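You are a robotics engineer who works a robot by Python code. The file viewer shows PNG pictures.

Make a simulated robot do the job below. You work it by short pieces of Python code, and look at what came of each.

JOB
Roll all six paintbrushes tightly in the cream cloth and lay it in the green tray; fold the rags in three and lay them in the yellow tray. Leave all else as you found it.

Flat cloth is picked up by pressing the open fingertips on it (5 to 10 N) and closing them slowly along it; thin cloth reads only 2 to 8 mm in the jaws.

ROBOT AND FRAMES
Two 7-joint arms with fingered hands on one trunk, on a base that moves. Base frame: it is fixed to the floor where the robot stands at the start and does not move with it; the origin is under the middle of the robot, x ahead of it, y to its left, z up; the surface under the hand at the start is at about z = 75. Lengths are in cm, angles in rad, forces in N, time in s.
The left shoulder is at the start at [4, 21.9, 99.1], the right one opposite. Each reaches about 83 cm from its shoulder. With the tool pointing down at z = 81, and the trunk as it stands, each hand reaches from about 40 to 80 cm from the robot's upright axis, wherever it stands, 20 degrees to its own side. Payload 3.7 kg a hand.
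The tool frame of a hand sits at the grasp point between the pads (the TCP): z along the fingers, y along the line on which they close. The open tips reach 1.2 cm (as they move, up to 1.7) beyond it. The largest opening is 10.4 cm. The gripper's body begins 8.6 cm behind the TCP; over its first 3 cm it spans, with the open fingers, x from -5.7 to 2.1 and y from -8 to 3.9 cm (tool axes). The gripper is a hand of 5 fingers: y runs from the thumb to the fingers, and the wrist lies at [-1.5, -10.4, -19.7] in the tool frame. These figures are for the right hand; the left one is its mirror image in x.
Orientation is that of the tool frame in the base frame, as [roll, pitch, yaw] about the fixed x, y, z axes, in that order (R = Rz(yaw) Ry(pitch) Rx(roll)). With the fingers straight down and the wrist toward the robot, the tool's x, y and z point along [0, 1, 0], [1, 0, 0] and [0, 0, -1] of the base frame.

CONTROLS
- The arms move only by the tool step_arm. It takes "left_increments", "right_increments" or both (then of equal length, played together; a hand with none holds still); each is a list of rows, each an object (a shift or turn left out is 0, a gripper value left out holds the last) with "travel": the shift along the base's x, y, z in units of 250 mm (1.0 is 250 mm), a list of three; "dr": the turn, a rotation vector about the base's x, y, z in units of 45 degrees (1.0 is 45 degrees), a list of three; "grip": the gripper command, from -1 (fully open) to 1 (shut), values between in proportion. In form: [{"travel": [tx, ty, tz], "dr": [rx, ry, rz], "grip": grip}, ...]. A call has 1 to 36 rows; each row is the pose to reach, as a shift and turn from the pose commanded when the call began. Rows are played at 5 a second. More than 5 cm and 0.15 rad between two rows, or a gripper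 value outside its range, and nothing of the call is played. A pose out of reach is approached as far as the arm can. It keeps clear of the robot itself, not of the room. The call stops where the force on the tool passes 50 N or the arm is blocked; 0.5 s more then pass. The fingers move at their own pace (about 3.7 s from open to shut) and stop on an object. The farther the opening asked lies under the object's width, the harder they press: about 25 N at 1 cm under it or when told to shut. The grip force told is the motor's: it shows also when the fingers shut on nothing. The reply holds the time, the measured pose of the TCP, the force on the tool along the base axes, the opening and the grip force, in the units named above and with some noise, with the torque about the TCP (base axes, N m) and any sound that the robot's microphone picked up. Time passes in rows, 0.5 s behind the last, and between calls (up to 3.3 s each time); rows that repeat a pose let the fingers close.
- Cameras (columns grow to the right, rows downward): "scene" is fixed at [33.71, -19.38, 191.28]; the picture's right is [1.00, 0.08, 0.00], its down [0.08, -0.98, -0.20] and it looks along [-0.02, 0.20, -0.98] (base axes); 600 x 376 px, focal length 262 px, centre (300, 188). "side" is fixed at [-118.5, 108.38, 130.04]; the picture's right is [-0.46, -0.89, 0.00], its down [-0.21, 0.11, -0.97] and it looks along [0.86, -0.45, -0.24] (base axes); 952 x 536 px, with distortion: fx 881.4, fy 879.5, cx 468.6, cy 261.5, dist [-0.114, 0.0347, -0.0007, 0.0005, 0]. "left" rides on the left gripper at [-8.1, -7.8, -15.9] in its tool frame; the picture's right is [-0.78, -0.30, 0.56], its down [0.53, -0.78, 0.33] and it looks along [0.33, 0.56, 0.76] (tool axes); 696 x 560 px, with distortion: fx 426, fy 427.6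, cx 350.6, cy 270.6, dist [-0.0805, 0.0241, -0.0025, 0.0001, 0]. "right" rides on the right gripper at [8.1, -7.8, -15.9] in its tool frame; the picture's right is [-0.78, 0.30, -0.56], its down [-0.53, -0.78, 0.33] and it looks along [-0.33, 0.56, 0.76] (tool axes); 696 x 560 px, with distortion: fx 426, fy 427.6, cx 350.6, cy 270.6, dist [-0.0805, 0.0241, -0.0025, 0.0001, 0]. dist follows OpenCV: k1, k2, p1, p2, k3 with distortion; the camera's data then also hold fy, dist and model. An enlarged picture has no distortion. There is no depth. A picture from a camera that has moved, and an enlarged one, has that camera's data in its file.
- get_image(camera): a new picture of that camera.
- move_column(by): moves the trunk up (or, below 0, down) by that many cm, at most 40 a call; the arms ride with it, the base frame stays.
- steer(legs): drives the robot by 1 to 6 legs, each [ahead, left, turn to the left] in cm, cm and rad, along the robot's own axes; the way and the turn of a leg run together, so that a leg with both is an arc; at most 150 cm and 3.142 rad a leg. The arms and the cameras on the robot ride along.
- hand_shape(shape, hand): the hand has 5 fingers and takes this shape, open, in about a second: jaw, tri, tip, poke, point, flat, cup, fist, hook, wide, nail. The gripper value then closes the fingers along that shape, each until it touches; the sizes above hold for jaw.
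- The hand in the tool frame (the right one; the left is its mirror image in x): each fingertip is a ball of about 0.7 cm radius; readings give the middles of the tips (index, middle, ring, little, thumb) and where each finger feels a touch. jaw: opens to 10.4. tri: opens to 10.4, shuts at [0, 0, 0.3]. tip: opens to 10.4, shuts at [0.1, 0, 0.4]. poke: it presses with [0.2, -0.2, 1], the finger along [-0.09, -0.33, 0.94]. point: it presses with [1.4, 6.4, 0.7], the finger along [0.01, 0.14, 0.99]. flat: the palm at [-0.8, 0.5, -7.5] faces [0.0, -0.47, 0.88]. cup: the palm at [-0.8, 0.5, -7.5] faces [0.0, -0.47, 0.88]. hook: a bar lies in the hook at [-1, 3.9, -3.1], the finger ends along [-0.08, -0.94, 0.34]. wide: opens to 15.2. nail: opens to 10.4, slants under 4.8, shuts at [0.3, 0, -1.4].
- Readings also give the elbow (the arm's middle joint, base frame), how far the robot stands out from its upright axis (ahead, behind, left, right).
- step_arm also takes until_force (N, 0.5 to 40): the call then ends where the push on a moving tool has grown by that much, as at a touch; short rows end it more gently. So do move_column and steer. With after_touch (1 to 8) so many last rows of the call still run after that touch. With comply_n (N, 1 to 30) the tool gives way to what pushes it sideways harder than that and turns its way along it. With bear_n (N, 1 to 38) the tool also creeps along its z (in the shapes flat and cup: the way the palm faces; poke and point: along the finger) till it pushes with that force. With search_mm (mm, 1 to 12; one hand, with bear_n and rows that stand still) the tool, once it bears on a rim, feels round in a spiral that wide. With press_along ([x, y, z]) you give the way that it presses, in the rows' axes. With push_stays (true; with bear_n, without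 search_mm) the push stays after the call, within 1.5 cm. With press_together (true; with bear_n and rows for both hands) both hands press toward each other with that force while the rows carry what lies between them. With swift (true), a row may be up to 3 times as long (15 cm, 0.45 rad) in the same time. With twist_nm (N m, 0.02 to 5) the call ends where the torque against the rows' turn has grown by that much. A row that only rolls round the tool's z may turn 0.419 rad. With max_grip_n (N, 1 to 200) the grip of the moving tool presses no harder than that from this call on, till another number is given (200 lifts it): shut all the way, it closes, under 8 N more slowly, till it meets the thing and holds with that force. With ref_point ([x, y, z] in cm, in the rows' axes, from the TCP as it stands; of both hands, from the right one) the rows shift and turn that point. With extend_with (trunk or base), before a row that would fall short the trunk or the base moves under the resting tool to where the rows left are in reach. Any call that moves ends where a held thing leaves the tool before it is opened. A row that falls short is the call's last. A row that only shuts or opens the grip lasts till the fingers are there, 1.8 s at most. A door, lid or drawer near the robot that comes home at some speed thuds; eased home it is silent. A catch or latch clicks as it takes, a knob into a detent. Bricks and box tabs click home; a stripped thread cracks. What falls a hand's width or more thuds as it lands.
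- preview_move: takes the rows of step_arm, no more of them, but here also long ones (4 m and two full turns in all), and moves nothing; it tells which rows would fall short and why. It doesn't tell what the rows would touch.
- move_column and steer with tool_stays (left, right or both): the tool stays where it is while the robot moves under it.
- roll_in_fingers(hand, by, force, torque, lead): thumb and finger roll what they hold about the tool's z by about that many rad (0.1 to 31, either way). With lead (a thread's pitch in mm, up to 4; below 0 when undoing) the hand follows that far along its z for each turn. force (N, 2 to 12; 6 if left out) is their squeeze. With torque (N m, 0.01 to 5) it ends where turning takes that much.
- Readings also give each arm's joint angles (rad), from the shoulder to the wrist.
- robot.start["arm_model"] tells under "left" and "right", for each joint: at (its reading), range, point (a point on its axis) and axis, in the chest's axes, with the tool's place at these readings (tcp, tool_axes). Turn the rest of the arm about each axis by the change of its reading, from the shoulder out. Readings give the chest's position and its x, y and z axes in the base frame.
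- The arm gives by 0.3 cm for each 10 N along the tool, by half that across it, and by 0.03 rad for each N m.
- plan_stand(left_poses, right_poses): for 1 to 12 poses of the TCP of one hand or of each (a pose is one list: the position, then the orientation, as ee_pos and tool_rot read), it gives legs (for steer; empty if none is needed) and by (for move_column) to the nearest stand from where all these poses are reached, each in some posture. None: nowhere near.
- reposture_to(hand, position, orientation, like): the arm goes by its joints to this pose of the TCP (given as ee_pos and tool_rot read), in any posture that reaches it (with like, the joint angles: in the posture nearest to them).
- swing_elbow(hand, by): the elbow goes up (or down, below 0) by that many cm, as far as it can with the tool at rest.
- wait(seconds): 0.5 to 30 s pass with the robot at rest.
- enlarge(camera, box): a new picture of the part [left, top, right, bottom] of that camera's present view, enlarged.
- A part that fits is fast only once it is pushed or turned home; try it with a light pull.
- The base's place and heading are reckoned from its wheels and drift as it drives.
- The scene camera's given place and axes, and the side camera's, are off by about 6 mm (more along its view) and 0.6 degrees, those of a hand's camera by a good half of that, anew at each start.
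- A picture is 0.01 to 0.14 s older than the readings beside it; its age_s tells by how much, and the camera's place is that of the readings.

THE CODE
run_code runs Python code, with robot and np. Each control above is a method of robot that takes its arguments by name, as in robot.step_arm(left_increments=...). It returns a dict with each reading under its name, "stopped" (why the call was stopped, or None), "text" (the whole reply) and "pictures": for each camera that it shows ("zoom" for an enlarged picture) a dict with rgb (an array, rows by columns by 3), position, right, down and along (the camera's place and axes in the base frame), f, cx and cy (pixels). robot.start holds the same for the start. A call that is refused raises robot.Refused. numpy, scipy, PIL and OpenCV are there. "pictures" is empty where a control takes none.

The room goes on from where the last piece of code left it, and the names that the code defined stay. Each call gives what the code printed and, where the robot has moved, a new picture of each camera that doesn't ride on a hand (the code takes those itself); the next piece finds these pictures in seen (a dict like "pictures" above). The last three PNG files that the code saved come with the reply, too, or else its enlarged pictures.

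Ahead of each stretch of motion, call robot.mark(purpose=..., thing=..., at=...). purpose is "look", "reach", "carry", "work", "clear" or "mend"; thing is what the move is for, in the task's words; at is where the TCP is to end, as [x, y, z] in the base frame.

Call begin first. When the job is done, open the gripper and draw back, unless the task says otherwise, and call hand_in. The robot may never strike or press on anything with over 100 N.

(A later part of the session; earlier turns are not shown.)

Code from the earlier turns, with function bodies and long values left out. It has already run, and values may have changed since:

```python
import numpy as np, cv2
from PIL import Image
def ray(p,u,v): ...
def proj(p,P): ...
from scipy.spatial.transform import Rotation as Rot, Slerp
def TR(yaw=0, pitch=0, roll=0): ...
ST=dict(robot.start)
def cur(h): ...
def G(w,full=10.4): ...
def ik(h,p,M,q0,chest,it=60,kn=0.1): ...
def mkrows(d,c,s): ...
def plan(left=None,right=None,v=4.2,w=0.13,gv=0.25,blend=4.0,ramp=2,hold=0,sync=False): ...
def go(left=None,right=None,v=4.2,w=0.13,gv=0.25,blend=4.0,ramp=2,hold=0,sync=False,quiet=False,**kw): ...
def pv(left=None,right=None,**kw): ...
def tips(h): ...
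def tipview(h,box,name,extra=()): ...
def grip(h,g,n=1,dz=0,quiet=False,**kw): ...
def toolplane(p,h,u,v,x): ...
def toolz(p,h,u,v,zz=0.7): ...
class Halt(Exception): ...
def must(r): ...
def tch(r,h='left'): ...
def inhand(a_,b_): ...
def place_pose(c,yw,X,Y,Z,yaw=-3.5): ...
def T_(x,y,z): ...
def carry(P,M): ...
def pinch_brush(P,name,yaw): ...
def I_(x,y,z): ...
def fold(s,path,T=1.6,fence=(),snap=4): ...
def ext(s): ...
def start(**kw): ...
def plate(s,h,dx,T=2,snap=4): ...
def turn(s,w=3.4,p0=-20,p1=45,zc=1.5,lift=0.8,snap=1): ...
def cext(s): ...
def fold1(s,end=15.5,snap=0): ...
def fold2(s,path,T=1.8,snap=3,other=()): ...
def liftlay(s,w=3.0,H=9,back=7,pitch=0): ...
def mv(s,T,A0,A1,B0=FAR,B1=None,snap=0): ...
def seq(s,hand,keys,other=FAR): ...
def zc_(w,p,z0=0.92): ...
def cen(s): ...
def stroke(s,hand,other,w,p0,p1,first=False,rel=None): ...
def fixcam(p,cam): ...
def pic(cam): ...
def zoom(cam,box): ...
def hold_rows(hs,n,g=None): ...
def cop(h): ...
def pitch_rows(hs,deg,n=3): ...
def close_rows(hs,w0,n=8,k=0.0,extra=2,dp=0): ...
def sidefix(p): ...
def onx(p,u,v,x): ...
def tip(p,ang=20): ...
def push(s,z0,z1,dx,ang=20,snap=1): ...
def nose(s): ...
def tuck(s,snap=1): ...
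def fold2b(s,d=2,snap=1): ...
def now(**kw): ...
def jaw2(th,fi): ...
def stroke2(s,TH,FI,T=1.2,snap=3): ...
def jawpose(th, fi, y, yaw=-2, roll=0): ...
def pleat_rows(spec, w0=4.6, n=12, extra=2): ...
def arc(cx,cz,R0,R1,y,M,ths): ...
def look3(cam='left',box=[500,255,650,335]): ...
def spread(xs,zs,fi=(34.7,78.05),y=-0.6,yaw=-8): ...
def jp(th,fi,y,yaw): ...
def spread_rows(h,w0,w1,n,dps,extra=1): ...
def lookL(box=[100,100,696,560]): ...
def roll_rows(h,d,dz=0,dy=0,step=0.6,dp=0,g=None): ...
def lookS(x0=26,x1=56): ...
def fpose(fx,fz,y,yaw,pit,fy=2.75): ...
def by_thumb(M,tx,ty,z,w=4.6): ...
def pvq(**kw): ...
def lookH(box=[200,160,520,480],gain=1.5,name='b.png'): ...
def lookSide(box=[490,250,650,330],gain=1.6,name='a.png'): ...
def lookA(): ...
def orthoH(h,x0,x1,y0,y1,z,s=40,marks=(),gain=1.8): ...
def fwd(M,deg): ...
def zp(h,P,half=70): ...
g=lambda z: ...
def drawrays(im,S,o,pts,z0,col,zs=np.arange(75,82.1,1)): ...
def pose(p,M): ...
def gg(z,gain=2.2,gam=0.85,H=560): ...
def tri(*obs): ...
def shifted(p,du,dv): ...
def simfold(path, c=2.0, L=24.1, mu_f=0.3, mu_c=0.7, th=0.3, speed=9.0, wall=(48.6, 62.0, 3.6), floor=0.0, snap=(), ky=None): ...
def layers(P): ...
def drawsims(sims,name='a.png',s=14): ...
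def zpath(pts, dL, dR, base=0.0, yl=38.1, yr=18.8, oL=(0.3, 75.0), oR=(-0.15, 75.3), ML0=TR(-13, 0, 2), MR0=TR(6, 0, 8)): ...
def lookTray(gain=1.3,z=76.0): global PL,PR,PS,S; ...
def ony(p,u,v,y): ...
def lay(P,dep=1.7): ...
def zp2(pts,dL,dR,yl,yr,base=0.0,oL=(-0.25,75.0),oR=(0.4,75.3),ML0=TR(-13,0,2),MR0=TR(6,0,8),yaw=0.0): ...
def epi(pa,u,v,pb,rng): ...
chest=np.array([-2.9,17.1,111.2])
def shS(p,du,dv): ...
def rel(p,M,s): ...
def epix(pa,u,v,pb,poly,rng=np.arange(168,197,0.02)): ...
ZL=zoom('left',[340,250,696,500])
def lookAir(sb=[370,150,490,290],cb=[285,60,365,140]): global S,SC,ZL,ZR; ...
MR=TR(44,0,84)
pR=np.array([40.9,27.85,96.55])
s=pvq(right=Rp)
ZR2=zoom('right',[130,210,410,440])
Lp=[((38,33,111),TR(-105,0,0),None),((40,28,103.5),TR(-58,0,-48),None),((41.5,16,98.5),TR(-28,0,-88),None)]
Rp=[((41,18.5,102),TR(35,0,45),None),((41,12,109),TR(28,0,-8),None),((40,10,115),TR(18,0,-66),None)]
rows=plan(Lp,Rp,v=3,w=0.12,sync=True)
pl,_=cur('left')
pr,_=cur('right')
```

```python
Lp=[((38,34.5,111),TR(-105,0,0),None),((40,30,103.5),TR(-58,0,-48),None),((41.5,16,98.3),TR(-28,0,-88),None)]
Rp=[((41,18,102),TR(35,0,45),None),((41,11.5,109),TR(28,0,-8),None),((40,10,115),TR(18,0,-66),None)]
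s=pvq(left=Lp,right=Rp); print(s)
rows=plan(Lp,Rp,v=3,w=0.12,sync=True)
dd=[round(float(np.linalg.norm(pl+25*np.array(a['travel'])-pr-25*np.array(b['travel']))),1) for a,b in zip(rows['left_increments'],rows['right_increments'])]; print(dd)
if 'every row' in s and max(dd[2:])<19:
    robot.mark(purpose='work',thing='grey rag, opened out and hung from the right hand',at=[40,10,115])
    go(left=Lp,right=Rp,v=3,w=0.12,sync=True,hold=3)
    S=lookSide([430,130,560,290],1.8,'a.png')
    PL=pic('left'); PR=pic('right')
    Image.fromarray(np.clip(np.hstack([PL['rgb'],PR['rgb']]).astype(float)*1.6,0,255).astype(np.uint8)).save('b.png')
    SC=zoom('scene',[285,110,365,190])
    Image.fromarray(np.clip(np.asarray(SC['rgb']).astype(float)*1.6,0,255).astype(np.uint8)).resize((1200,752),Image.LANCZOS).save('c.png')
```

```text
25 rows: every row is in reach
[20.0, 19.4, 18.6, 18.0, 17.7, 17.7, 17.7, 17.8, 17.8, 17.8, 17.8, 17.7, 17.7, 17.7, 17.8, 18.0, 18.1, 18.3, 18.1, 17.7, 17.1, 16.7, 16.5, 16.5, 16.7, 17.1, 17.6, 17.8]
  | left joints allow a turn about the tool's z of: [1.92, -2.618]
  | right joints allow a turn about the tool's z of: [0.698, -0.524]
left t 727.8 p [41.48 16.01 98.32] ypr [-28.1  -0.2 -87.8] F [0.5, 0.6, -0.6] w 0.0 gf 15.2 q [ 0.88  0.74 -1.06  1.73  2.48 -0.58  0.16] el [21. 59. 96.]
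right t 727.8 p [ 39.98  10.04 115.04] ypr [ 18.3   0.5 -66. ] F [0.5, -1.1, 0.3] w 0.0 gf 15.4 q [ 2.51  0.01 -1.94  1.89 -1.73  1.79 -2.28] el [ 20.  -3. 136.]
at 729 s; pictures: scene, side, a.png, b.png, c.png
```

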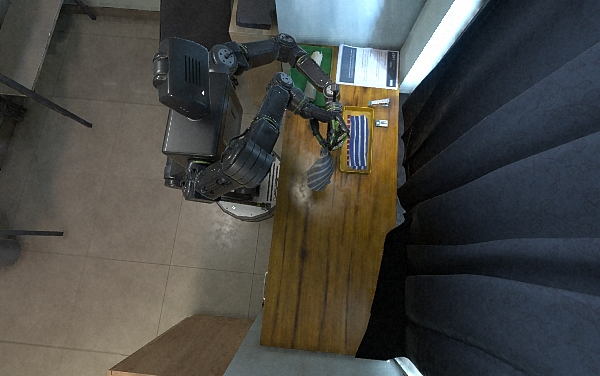

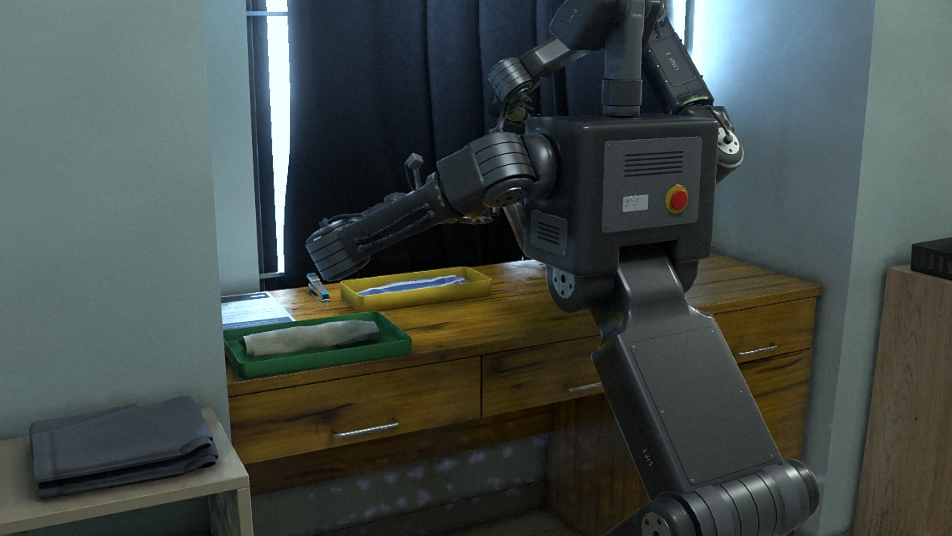

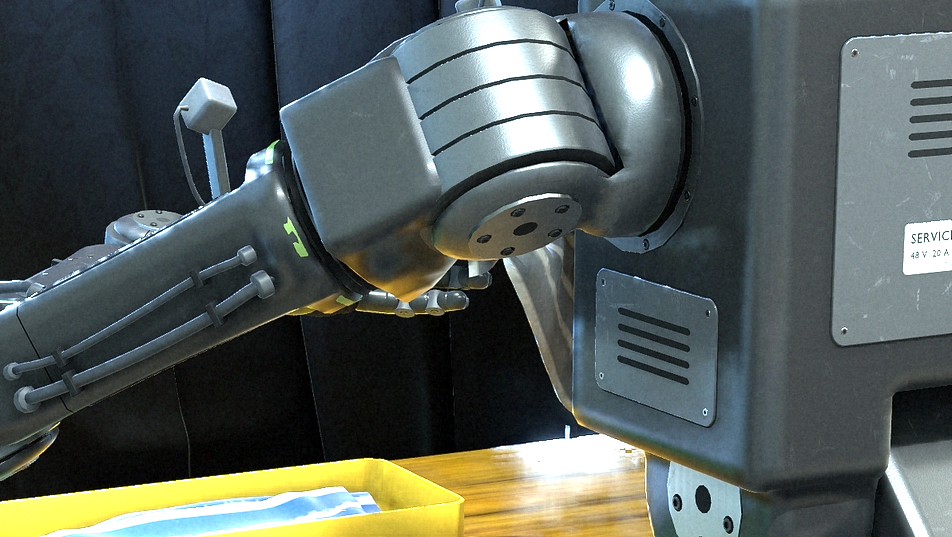

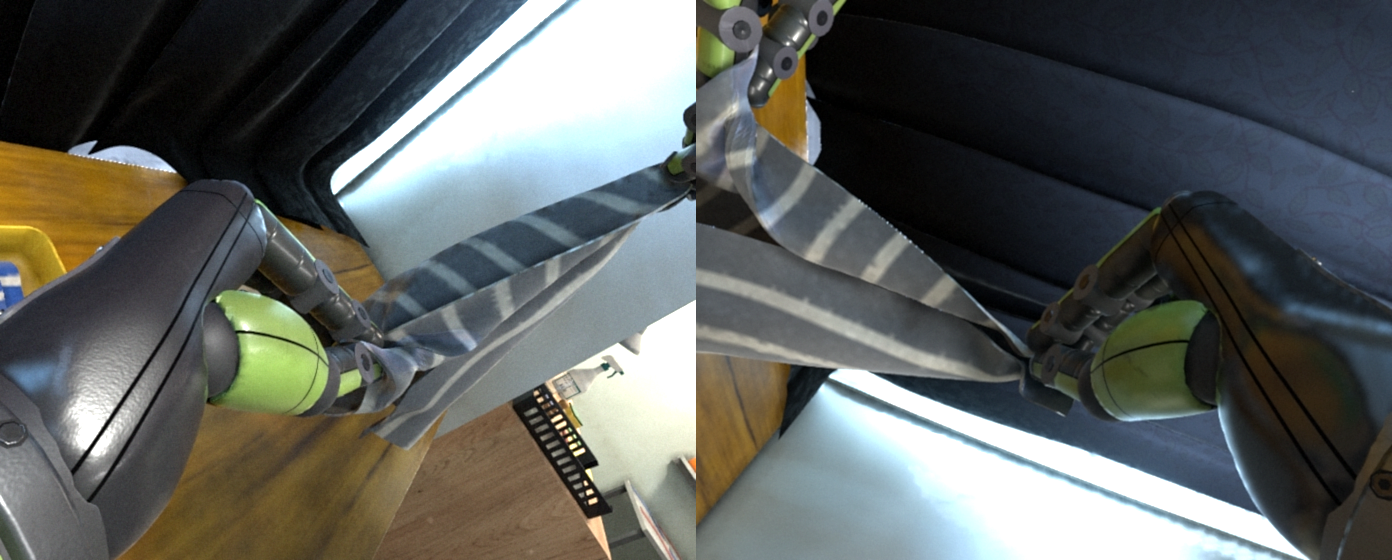

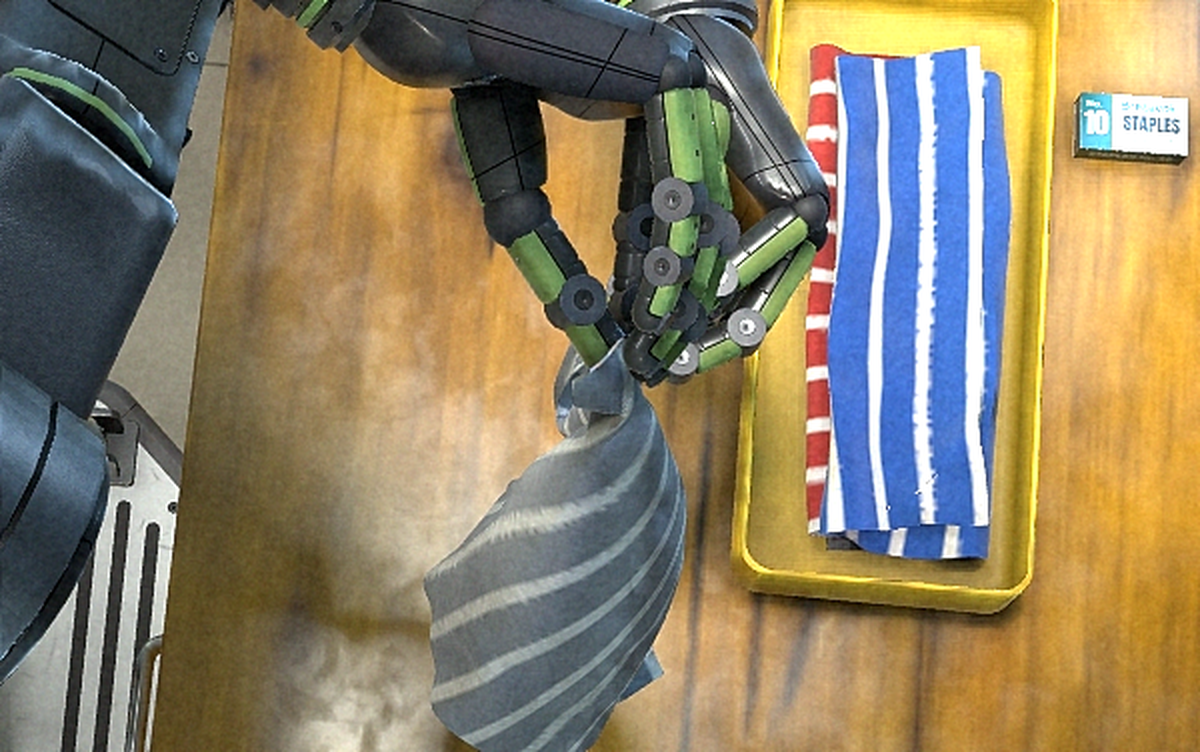

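```python
ML=TR(-28,0,-88)
Lp=[((41.4,15.6,97.8),ML,G(3.0)),((42.6,17.6,97.2),ML,G(4.0)),((44.2,20.6,96.8),ML,None)]
print(pvq(left=Lp))
robot.mark(purpose='work',thing='corner of the grey rag, let go to untwist',at=[44.2,20.6,96.8])
go(left=Lp,v=1.4,gv=0.15,blend=1,hold=4)
def lookAir2():
    global S,PL,PR,SC,ZL
    S=lookSide([460,170,560,290],1.8,'a.png')
    ZL=zoom('left',[290,130,696,500]); PR=pic('right')
    Image.fromarray(np.clip(np.hstack([ZL['rgb'][:560],PR['rgb']]).astype(float)*1.6,0,255).astype(np.uint8)).save('b.png')
    SC=zoom('scene',[285,125,365,200])
    Image.fromarray(np.clip(np.asarray(SC['rgb']).astype(float)*1.6,0,255).astype(np.uint8)).resize((1200,752),Image.LANCZOS).save('c.png')
lookAir2()
```

```text
6 rows: every row is in reach
  | left joints allow a turn about the tool's z of: [1.571, -2.443]
left t 733.4 p [44.18 20.61 96.82] ypr [-28.1  -0.2 -87.8] F [0.6, 0.7, -0.5] w 3.89 gf 0.1 q [ 0.8   0.74 -0.92  1.58  2.48 -0.78  0.1 ] el [20. 59. 95.]
at 734 s; pictures: scene, side, a.png, b.png, c.png
```

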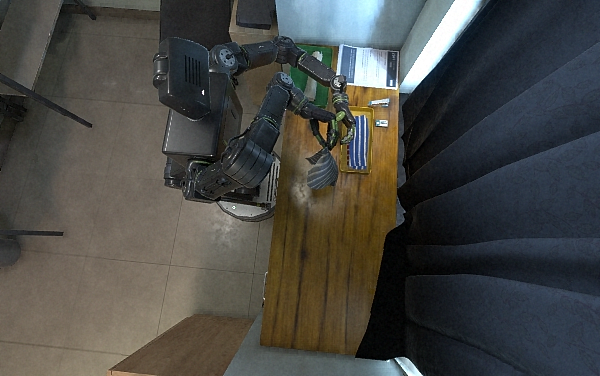

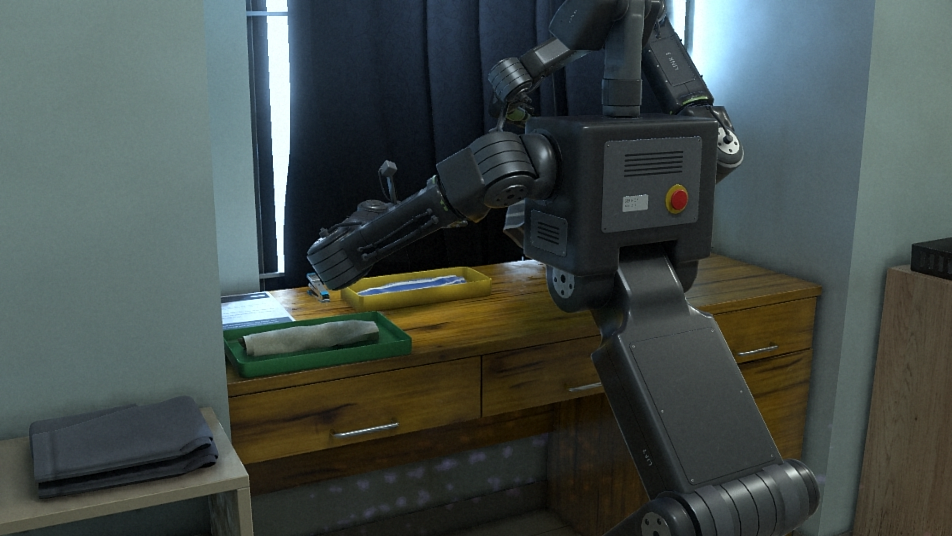

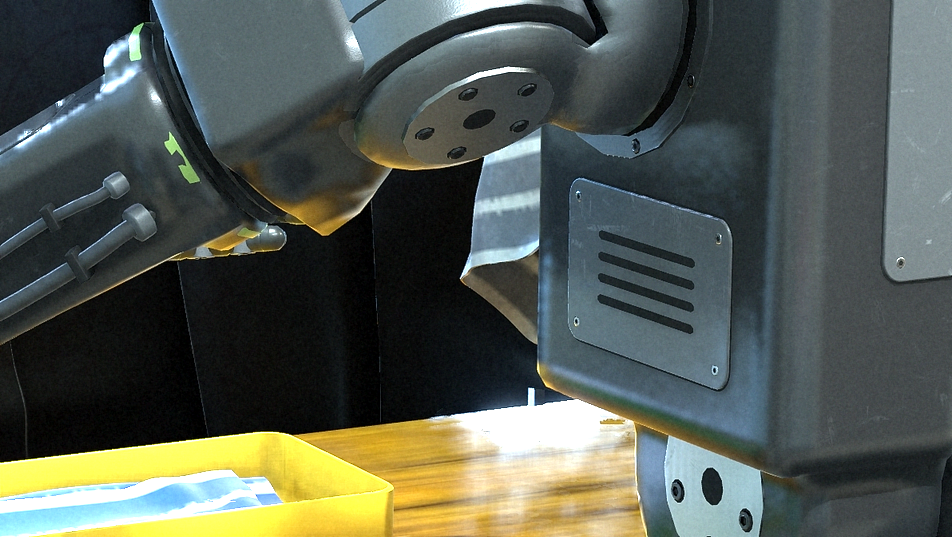

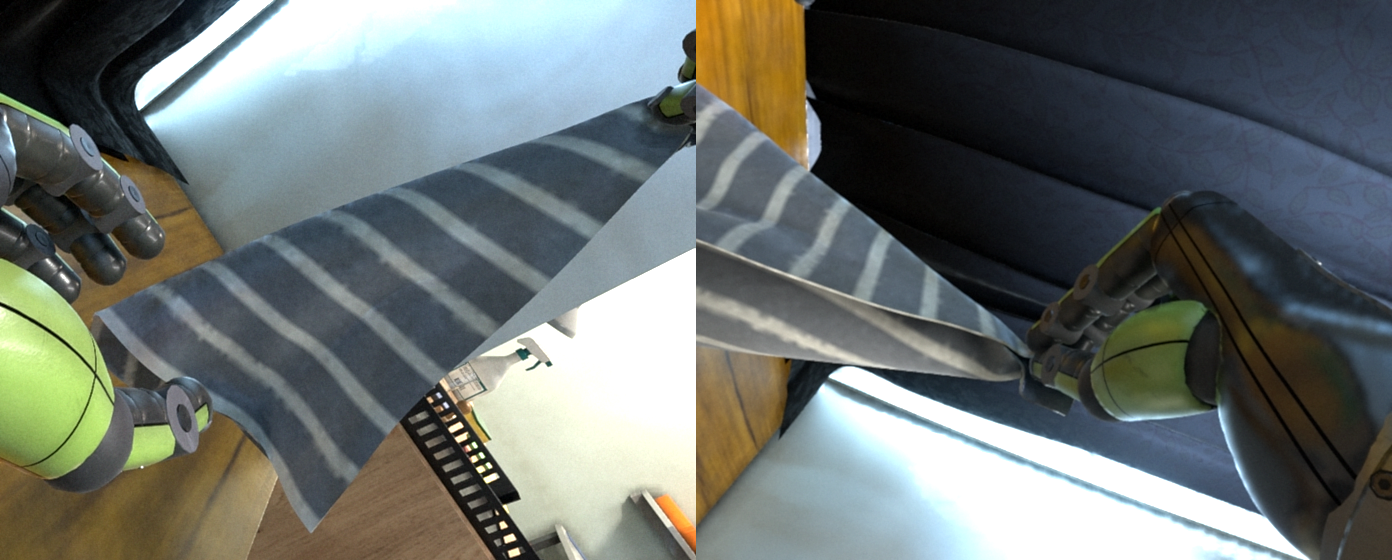

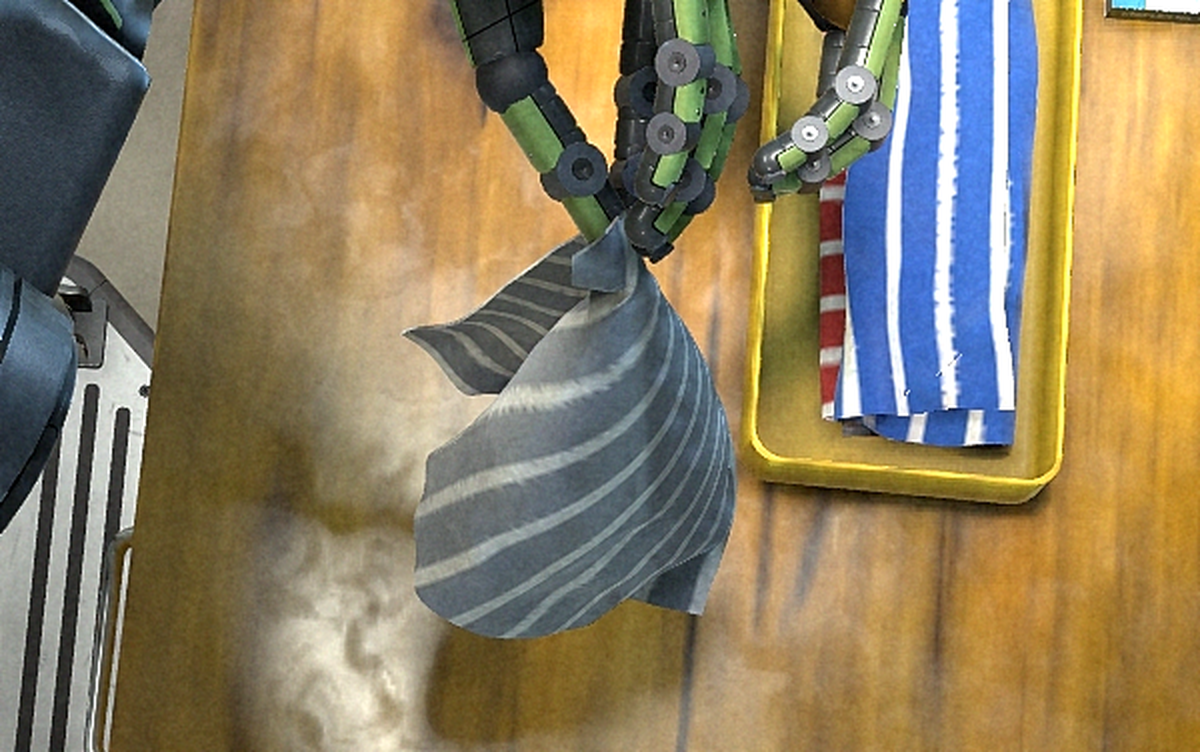

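```python
P_={}
for n,a,b in [('A',(403,333),(312,531)),('s2',(452,325),(352,478)),('s3',(483,308),(393,420)),('s4',(500,293),(440,378)),('bend',(470,394),(268,447)),('s2in',(510,373),(275,400))]:
    X,e=tri((SC,a[0]/2,a[1]/2),(ZL,*b)); P_[n]=X; print(n,X,e)
pr,_=cur('right')
for p,yw,rl in (((42,6,115),-20,-62),((44,6,114),-15,-62),((42,2,114),-30,-60),((46,4,113),-10,-66)):
    Rz=Rot.from_euler('z',yw-18.3,degrees=True); A=Rz.apply(P_['A']-pr)+p; Bd=Rz.apply(P_['bend']-pr)+p
    for yl_ in (-10,5,15):
        ML=TR(yl_,0,-88); f=ML[:,2]; pin=A+[0,0,3]+1.7*f
        print(p,yw,rl,yl_,A.round(1),round(np.degrees(np.arctan2(*(A-Bd)[1::-1]))),pvq(right=[(p,TR(yw,0,rl),None)],left=[(pin-7*f,ML,None),(pin,ML,None)])[:140])
```

```text
A [32.99 12.48 93.93] [0.28 0.28]
s2 [34.51 12.18 96.63] [0.61 0.61]
s3 [35.67 11.95 99.38] [0.48 0.48]
s4 [ 36.21  11.71 101.83] [0.44 0.44]
bend [35.95 10.31 93.39] [0.07 0.07]
s2in [37.57 10.69 95.1 ] [0.12 0.12]
(42, 6, 115) -20 -62 -10 [38.  12.3 93.9] 105 8 rows: every row is in reach
(42, 6, 115) -20 -62 5 [38.  12.3 93.9] 105 9 rows: every row is in reach
(42, 6, 115) -20 -62 15 [38.  12.3 93.9] 105 10 rows: every row is in reach
(44, 6, 114) -15 -62 -10 [39.5 11.9 92.9] 110 7 rows: every row is in reach
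(44, 6, 114) -15 -62 5 [39.5 11.9 92.9] 110 9 rows: every row is in reach
(44, 6, 114) -15 -62 15 [39.5 11.9 92.9] 110 10 rows: every row is in reach
(42, 2, 114) -30 -60 -10 [39.2  8.9 92.9] 95 9 rows: every row is in reach
(42, 2, 114) -30 -60 5 [39.2  8.9 92.9] 95 9 rows: every row is in reach
(42, 2, 114) -30 -60 15 [39.2  8.9 92.9] 95 10 rows: every row is in reach
(46, 4, 113) -10 -66 -10 [41.   9.5 91.9] 115 7 rows: every row is in reach
(46, 4, 113) -10 -66 5 [41.   9.5 91.9] 115 9 rows: every row is in reach
(46, 4, 113) -10 -66 15 [41.   9.5 91.9] 115 10 rows: every row is in reach
at 738 s; pictures: scene, side
```

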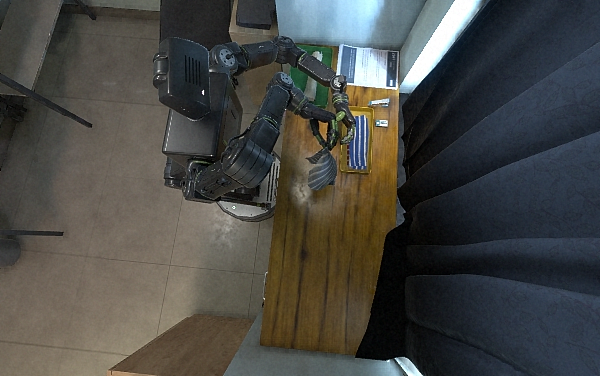

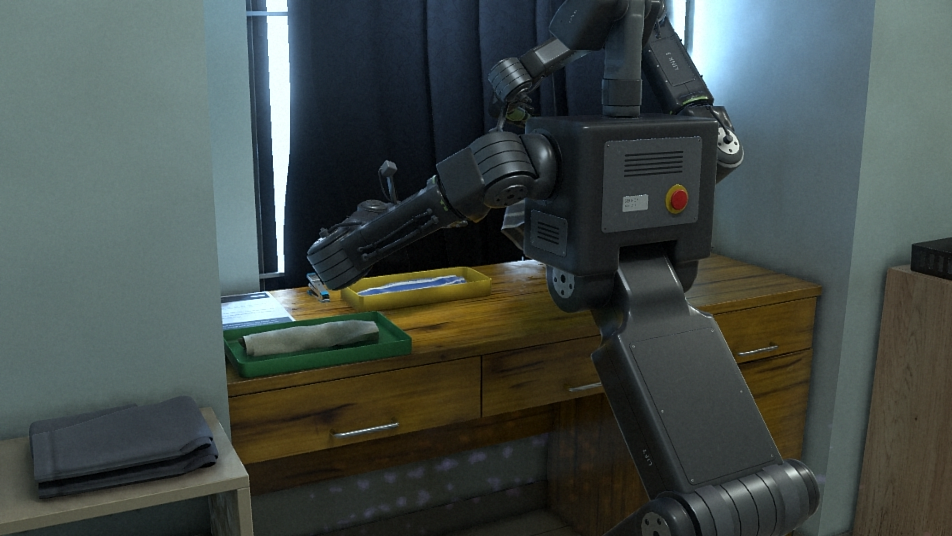

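```python
ML=TR(6,0,-79); Rp=[((43,6,115),TR(-25,0,-64),None)]; Lp=[((39.9,17.3,97.7),ML,G(3.2))]
s=pvq(right=Rp,left=Lp+[((40.6,10.2,96.3),ML,None)]); print(s)
if 'every row' in s:
    robot.mark(purpose='reach',thing='corner of the grey rag',at=[40.6,10.2,96.3])
    go(left=Lp,right=Rp,v=2.2,w=0.11,hold=5)
    S=lookSide([460,170,560,290],1.8,'a.png')
    ZL=zoom('left',[300,200,620,460]); Image.fromarray(np.clip(np.asarray(ZL['rgb']).astype(float)*1.7,0,255).astype(np.uint8)).save('b.png')
    SC=zoom('scene',[300,135,360,195])
    Image.fromarray(np.clip(np.asarray(SC['rgb']).astype(float)*1.6,0,255).astype(np.uint8)).resize((1200,752),Image.LANCZOS).save('c.png')
```

```text
9 rows: every row is in reach
  | left joints allow a turn about the tool's z of: [5.061, -0.175]
  | right joints allow a turn about the tool's z of: [0.0, -0.873]
left t 741.1 p [39.96 17.28 97.67] ypr [  5.9   0.4 -79.1] F [0.2, 0.1, -0.1] w 3.31 gf 0.1 q [ 1.55  0.91 -2.    2.29  2.65  0.63  0.22] el [ 22.  63. 110.]
right t 741.1 p [ 43.     6.04 115.05] ypr [-25.   -0.2 -63.8] F [0.8, -0.7, -0.1] w 0.0 gf 14.7 q [ 2.4  -0.23 -2.31  1.24 -1.38  2.01 -2.26] el [ 23.   4. 133.]
at 742 s; pictures: scene, side, a.png, b.png, c.png
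```

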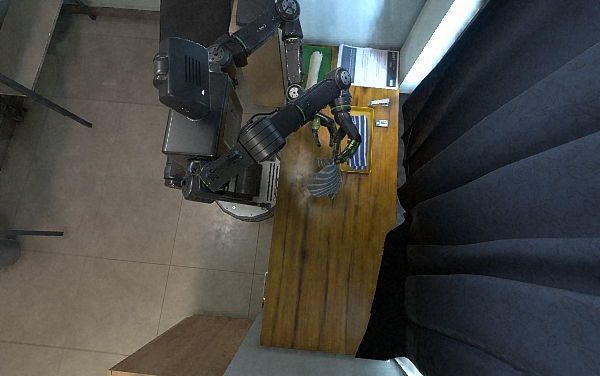

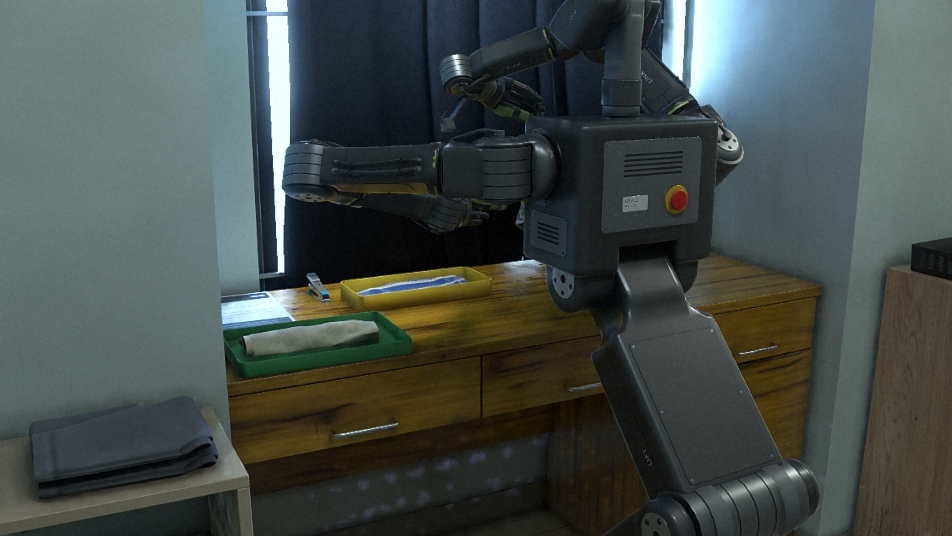

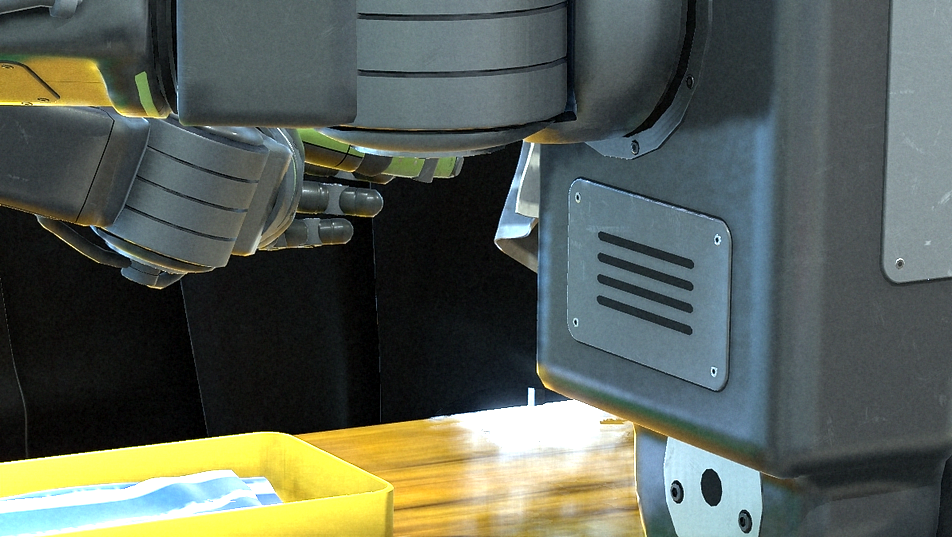

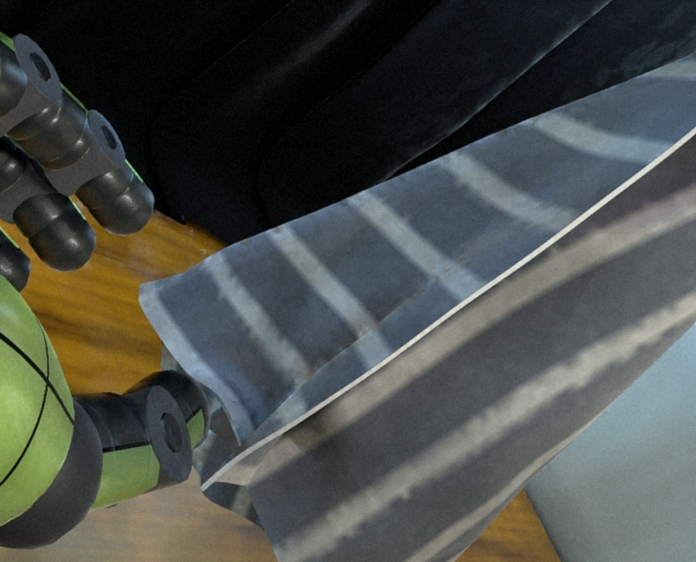

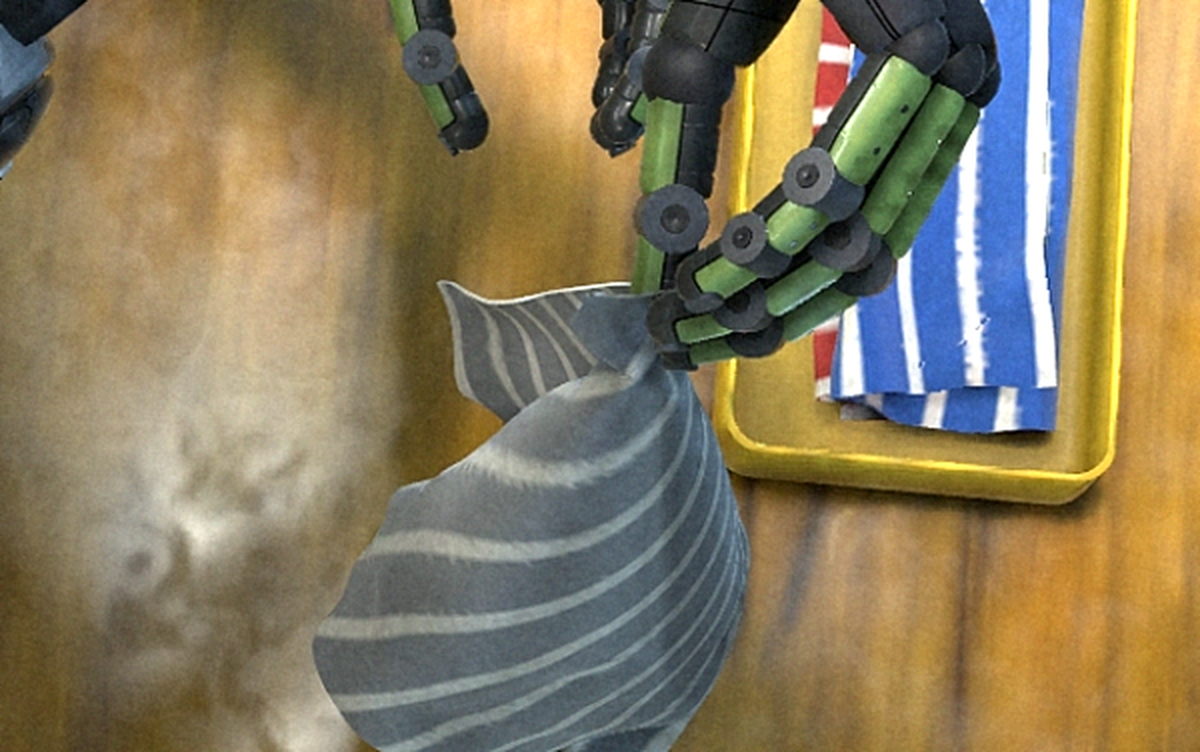

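```python
print('A',tri((SC,438/2,283/2),(ZL,203,487)))
edge=[(203,487),(240,455),(300,418),(400,350),(550,243),(690,133)]
rng=np.arange(85,108,0.02)
for a in [(438,283),(465,290),(487,302),(520,300),(570,289)]: print('edge',epix(SC,a[0]/2,a[1]/2,ZL,edge,rng))
hem=[(203,487),(225,480),(250,487),(262,520),(280,560)]
for a in [(452,320),(455,360),(462,390),(505,420)]: print('hem',epix(SC,a[0]/2,a[1]/2,ZL,[(203,487),(235,465),(240,440),(205,385),(160,335),(140,290)],rng))
T=tips('left'); print(T); print(proj(SC,T)*2)
print(tri((shifted(S,-3,-1),518,212),(SC,438/2,283/2)))
```

```text
A (array([37.56, 12.66, 94.78]), array([0.18, 0.18]))
edge (array([37.7 , 12.36, 95.82]), np.float64(0.1))
edge (array([38.37, 11.14, 99.05]), np.float64(0.4))
edge (array([ 38.92,  10.2 , 100.97]), np.float64(0.1))
edge (array([ 39.64,   9.24, 104.28]), np.float64(0.4))
edge (array([ 40.7 ,   8.48, 107.85]), np.float64(9.8))
hem (array([38.23, 11.41, 95.26]), np.float64(0.0))
hem (array([38.44, 10.41, 94.41]), np.float64(0.3))
hem (array([38.75,  9.63, 93.88]), np.float64(0.1))
hem (array([40.16,  8.89, 93.49]), np.float64(0.5))
[[42.21 17.05 98.21]
 [42.34 17.34 96.45]
 [42.28 17.99 94.89]
 [42.32 19.52 93.7 ]
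 [37.58 16.79 97.63]]
[[603.8  120.64]
 [601.98 132.79]
 [595.64 130.72]
 [595.61  98.71]
 [447.82 124.03]]
(array([37.72, 12.67, 94.81]), array([0.04, 0.04]))
at 742 s; pictures: none, as the robot has not moved
```

```python
k=SC['f']/262; SCs=shS(SC,(12/2)/k,(2/2)/k)
A,_=tri((SCs,438/2,283/2),(ZL,203,487)); print(A,_)
for n,a,d in [('s2',(483,303),2.75),('s3',(521,300),5.2),('s4',(543,297),7.7)]:
    o,dd=ray(SCs,a[0]/2,a[1]/2); dd=dd/np.linalg.norm(dd); P=o+dd*np.arange(80,104,0.02)[:,None]
    i=np.argmin(np.abs(np.linalg.norm(P-A,axis=1)-d)+100*(P[:,2]<A[2])); print(n,P[i].round(2),proj(ZL,P[i]).round(),epix(SCs,a[0]/2,a[1]/2,ZL,edge,rng))
for a in [(452,320),(455,360),(462,390)]: print('hem',epix(SCs,a[0]/2,a[1]/2,ZL,[(203,487),(235,465),(240,440),(205,385),(160,335),(140,290)],rng))
```

```text
[37.36 12.72 94.84] [0.01 0.01]
s2 [38.68 11.51 96.94] [278. 404.] (array([38.56, 10.76, 99.23]), np.float64(0.3))
s3 [39.67 10.96 99.15] [345. 330.] (array([ 39.4 ,   9.6 , 103.31]), np.float64(0.1))
s4 [ 40.13  10.3  101.6 ] [431. 270.] (array([ 39.86,   9.07, 105.32]), np.float64(0.3))
hem (array([37.87, 11.54, 94.95]), np.float64(0.2))
hem (array([38.11, 10.74, 93.45]), np.float64(0.1))
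hem (array([38.42,  9.94, 92.93]), np.float64(0.1))
at 742 s; pictures: none, as the robot has not moved
```

```python
ZL2=zoom('left',[370,335,500,440]); Image.fromarray(np.clip(np.asarray(ZL2['rgb']).astype(float)*1.9,0,255).astype(np.uint8)).save('b.png')
SC2=zoom('scene',[312,152,336,170]); Image.fromarray(np.clip(np.asarray(SC2['rgb']).astype(float)*1.8,0,255).astype(np.uint8)).resize((1200,752),Image.LANCZOS).save('c.png')
S2=lookSide([500,190,540,235],2.0,'a.png')
```

```text
at 742 s; pictures: b.png, c.png, a.png
```

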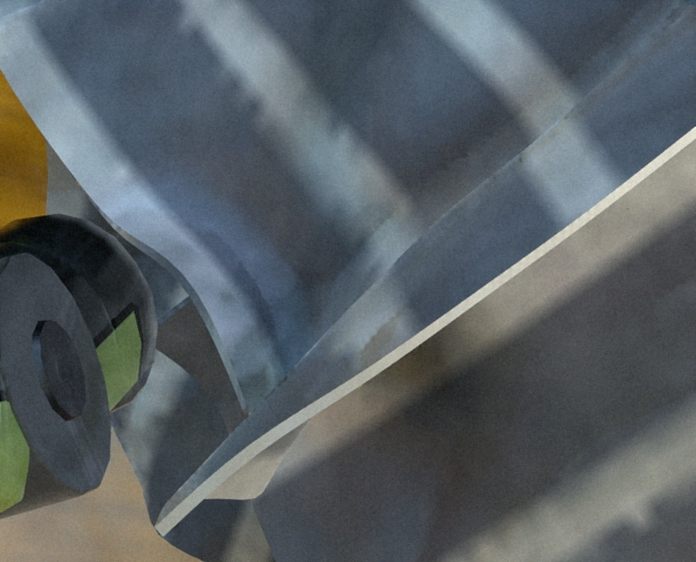

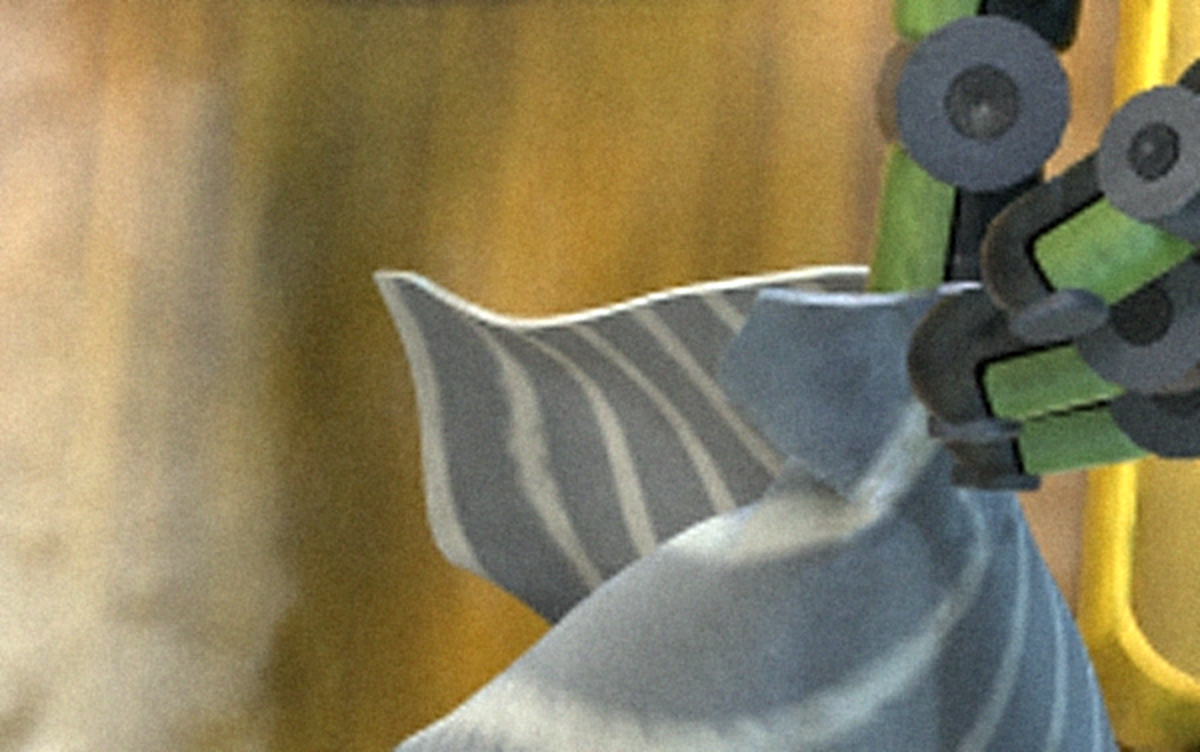

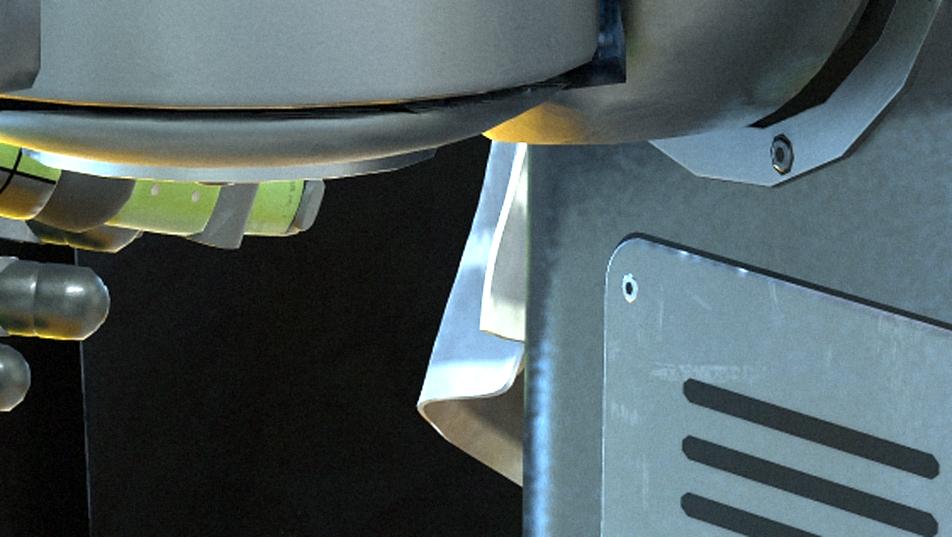

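```python
Ss=shifted(S2,-3,-1); SCs=shS(SC2,0.95,0.15)
print('A',tri((Ss,481,329),(ZL2,163,532)),tri((SCs,375/2,273/2),(ZL2,163,532)))
print('s2',tri((SCs,475/2,315/2),(ZL2,385,357)),'s3',tri((SCs,520/2,324/2),(ZL2,595,208)))
e2=[(163,532),(240,458),(385,357),(595,208),(696,130)]
for a in [(484,290),(497,240),(510,195),(522,155)]: print(epix(Ss,*a,ZL2,e2,np.arange(170,200,0.02)))
print('hem bend',tri((SCs,445/2,555/2),(ZL2,255,497)))
```

```text
A (array([37.04, 12.73, 94.95]), array([0.09, 0.09])) (array([37.2 , 12.57, 94.93]), array([0.14, 0.14]))
s2 (array([38.21, 11.34, 97.25]), array([0.25, 0.25])) s3 (array([38.68, 10.52, 99.59]), array([0.17, 0.17]))
(array([37.12, 12.71, 95.56]), np.float64(0.7))
(array([37.48, 12.23, 96.36]), np.float64(0.5))
(array([37.7 , 11.84, 97.1 ]), np.float64(0.4))
(array([37.92, 11.47, 97.75]), np.float64(0.7))
hem bend (array([38.26,  9.41, 93.9 ]), array([0.2, 0.2]))
at 742 s; pictures: none, as the robot has not moved
```

```python
ML=TR(13,0,-75); pL=np.array([38.4,10.2,97.2])
Lp=[((37.9,14.2,98.0),ML,G(3.0)),(pL,ML,None)]; s=pvq(left=Lp); print(s)
if 'every row' in s:
    go(left=Lp,v=1.7,blend=2,hold=1)
    ZL=zoom('left',[300,200,620,460]); Image.fromarray(np.clip(np.asarray(ZL['rgb']).astype(float)*1.7,0,255).astype(np.uint8)).save('b.png')
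    SC2=zoom('scene',[308,146,340,170]); Image.fromarray(np.clip(np.asarray(SC2['rgb']).astype(float)*1.8,0,255).astype(np.uint8)).resize((1200,752),Image.LANCZOS).save('c.png')
```

```text
5 rows: left hand would fall short: row 5 (row 5: joint 5 at its end (1 is at the shoulder); short by 0.4 cm and 0.0 rad; another posture of the arm reaches the last pose; with extend_with the robot looks for a place from which the rows are in reach)
at 742 s; pictures: scene, side
```

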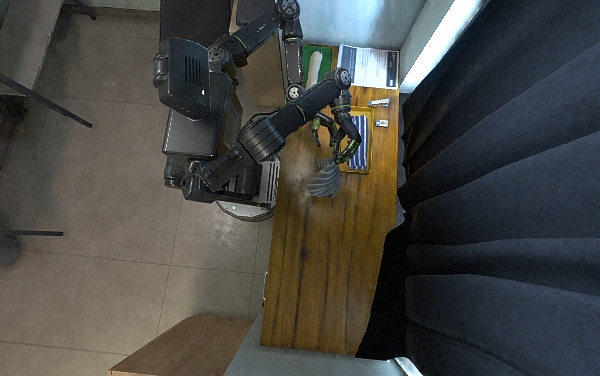

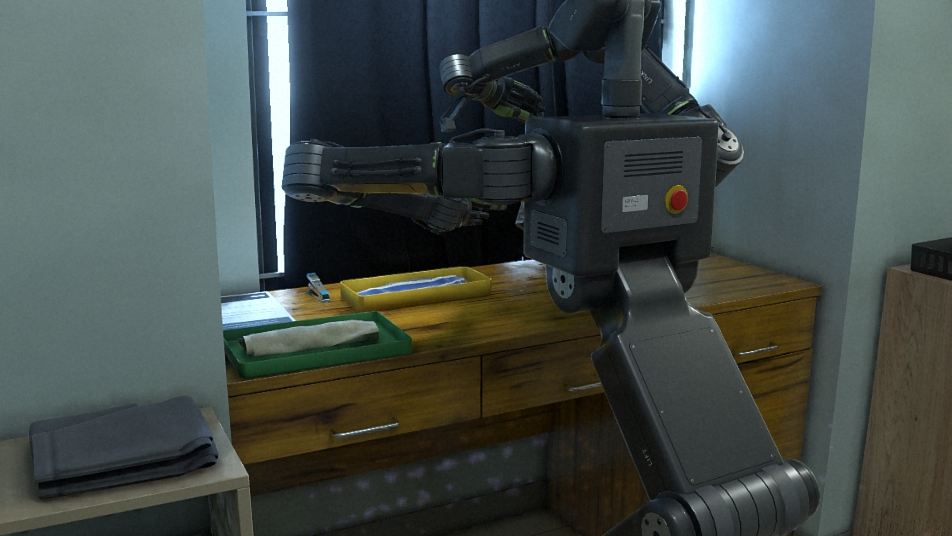

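```python
for yw,rl in ((10,-78),(8,-82),(6,-79),(4,-76),(0,-76)):
    ML=TR(yw,0,rl)
    Lp=[((38.1,14.2,97.8),ML,G(3.0)),(pL,ML,None),((42,20,99),TR(-25,0,-76),None),((43.5,31,104),TR(-22,0,-36),None),((44,38,108),TR(-13,0,2),None)]
    print(yw,rl,pvq(left=Lp[:2])[:120],'|',pvq(left=Lp,right=[((43,6,115),TR(-25,0,-64),None),((43,6,115.1),TR(-25,0,-64),None),((43,9,112),TR(-8,0,-35),None),((43,14,110),TR(4,0,-8),None),((43.5,19.8,108.2),TR(7,0,8),None)])[:170])
```

```text
10 -78 4 rows: every row is in reach | 19 rows: every row is in reach
8 -82 4 rows: every row is in reach | 19 rows: every row is in reach
6 -79 4 rows: every row is in reach | 19 rows: every row is in reach
4 -76 4 rows: every row is in reach | 19 rows: every row is in reach
0 -76 4 rows: every row is in reach | 18 rows: every row is in reach
at 742 s; pictures: scene, side
```

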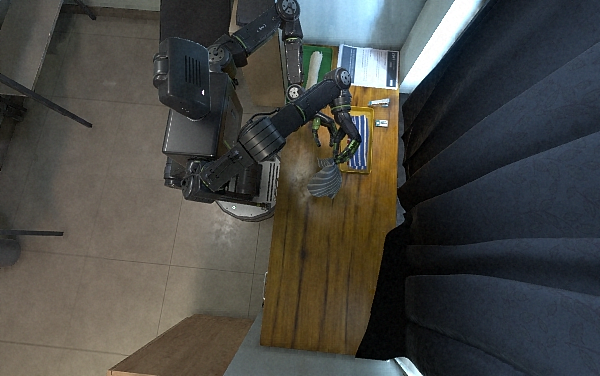

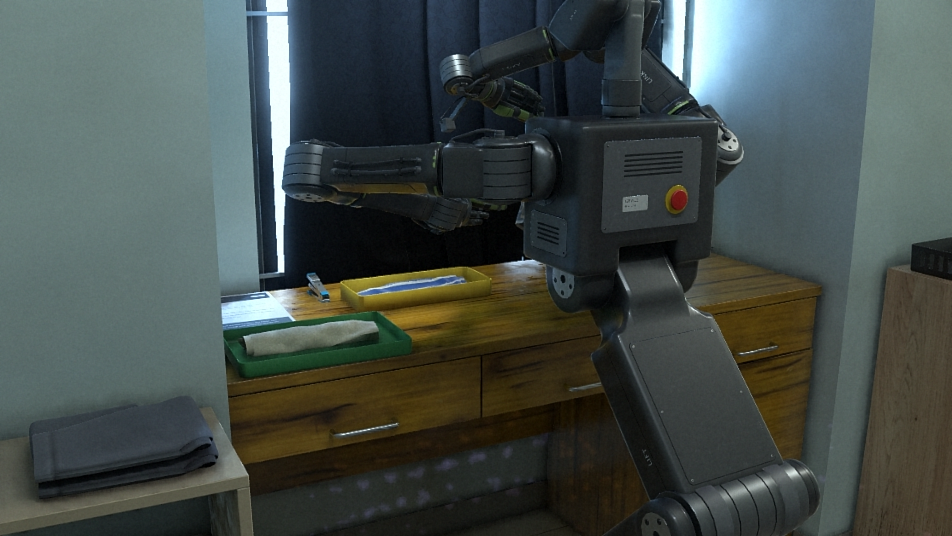

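```python
ML=TR(8,0,-78)
Lp=[((38.0,14.2,97.9),ML,G(3.0)),(pL,ML,None)]; s=pvq(left=Lp); print(s)
if 'every row' in s:
    go(left=Lp,v=1.7,blend=2,hold=1)
    ZL=zoom('left',[300,200,620,460]); Image.fromarray(np.clip(np.asarray(ZL['rgb']).astype(float)*1.7,0,255).astype(np.uint8)).save('b.png')
    SC2=zoom('scene',[308,146,340,170]); Image.fromarray(np.clip(np.asarray(SC2['rgb']).astype(float)*1.8,0,255).astype(np.uint8)).resize((1200,752),Image.LANCZOS).save('c.png')
```

```text
4 rows: every row is in reach
  | left joints allow a turn about the tool's z of: [5.061, 0.0]
left t 743.7 p [38.35 10.17 97.28] ypr [  8.1  -0.4 -78.1] F [-0.2, 0.0, -0.1] w 3.11 gf 0.0 q [ 1.52  0.62 -1.98  2.3   2.8   0.95  0.11] el [ 28.  56. 109.]
at 744 s; pictures: scene, side, b.png, c.png
```

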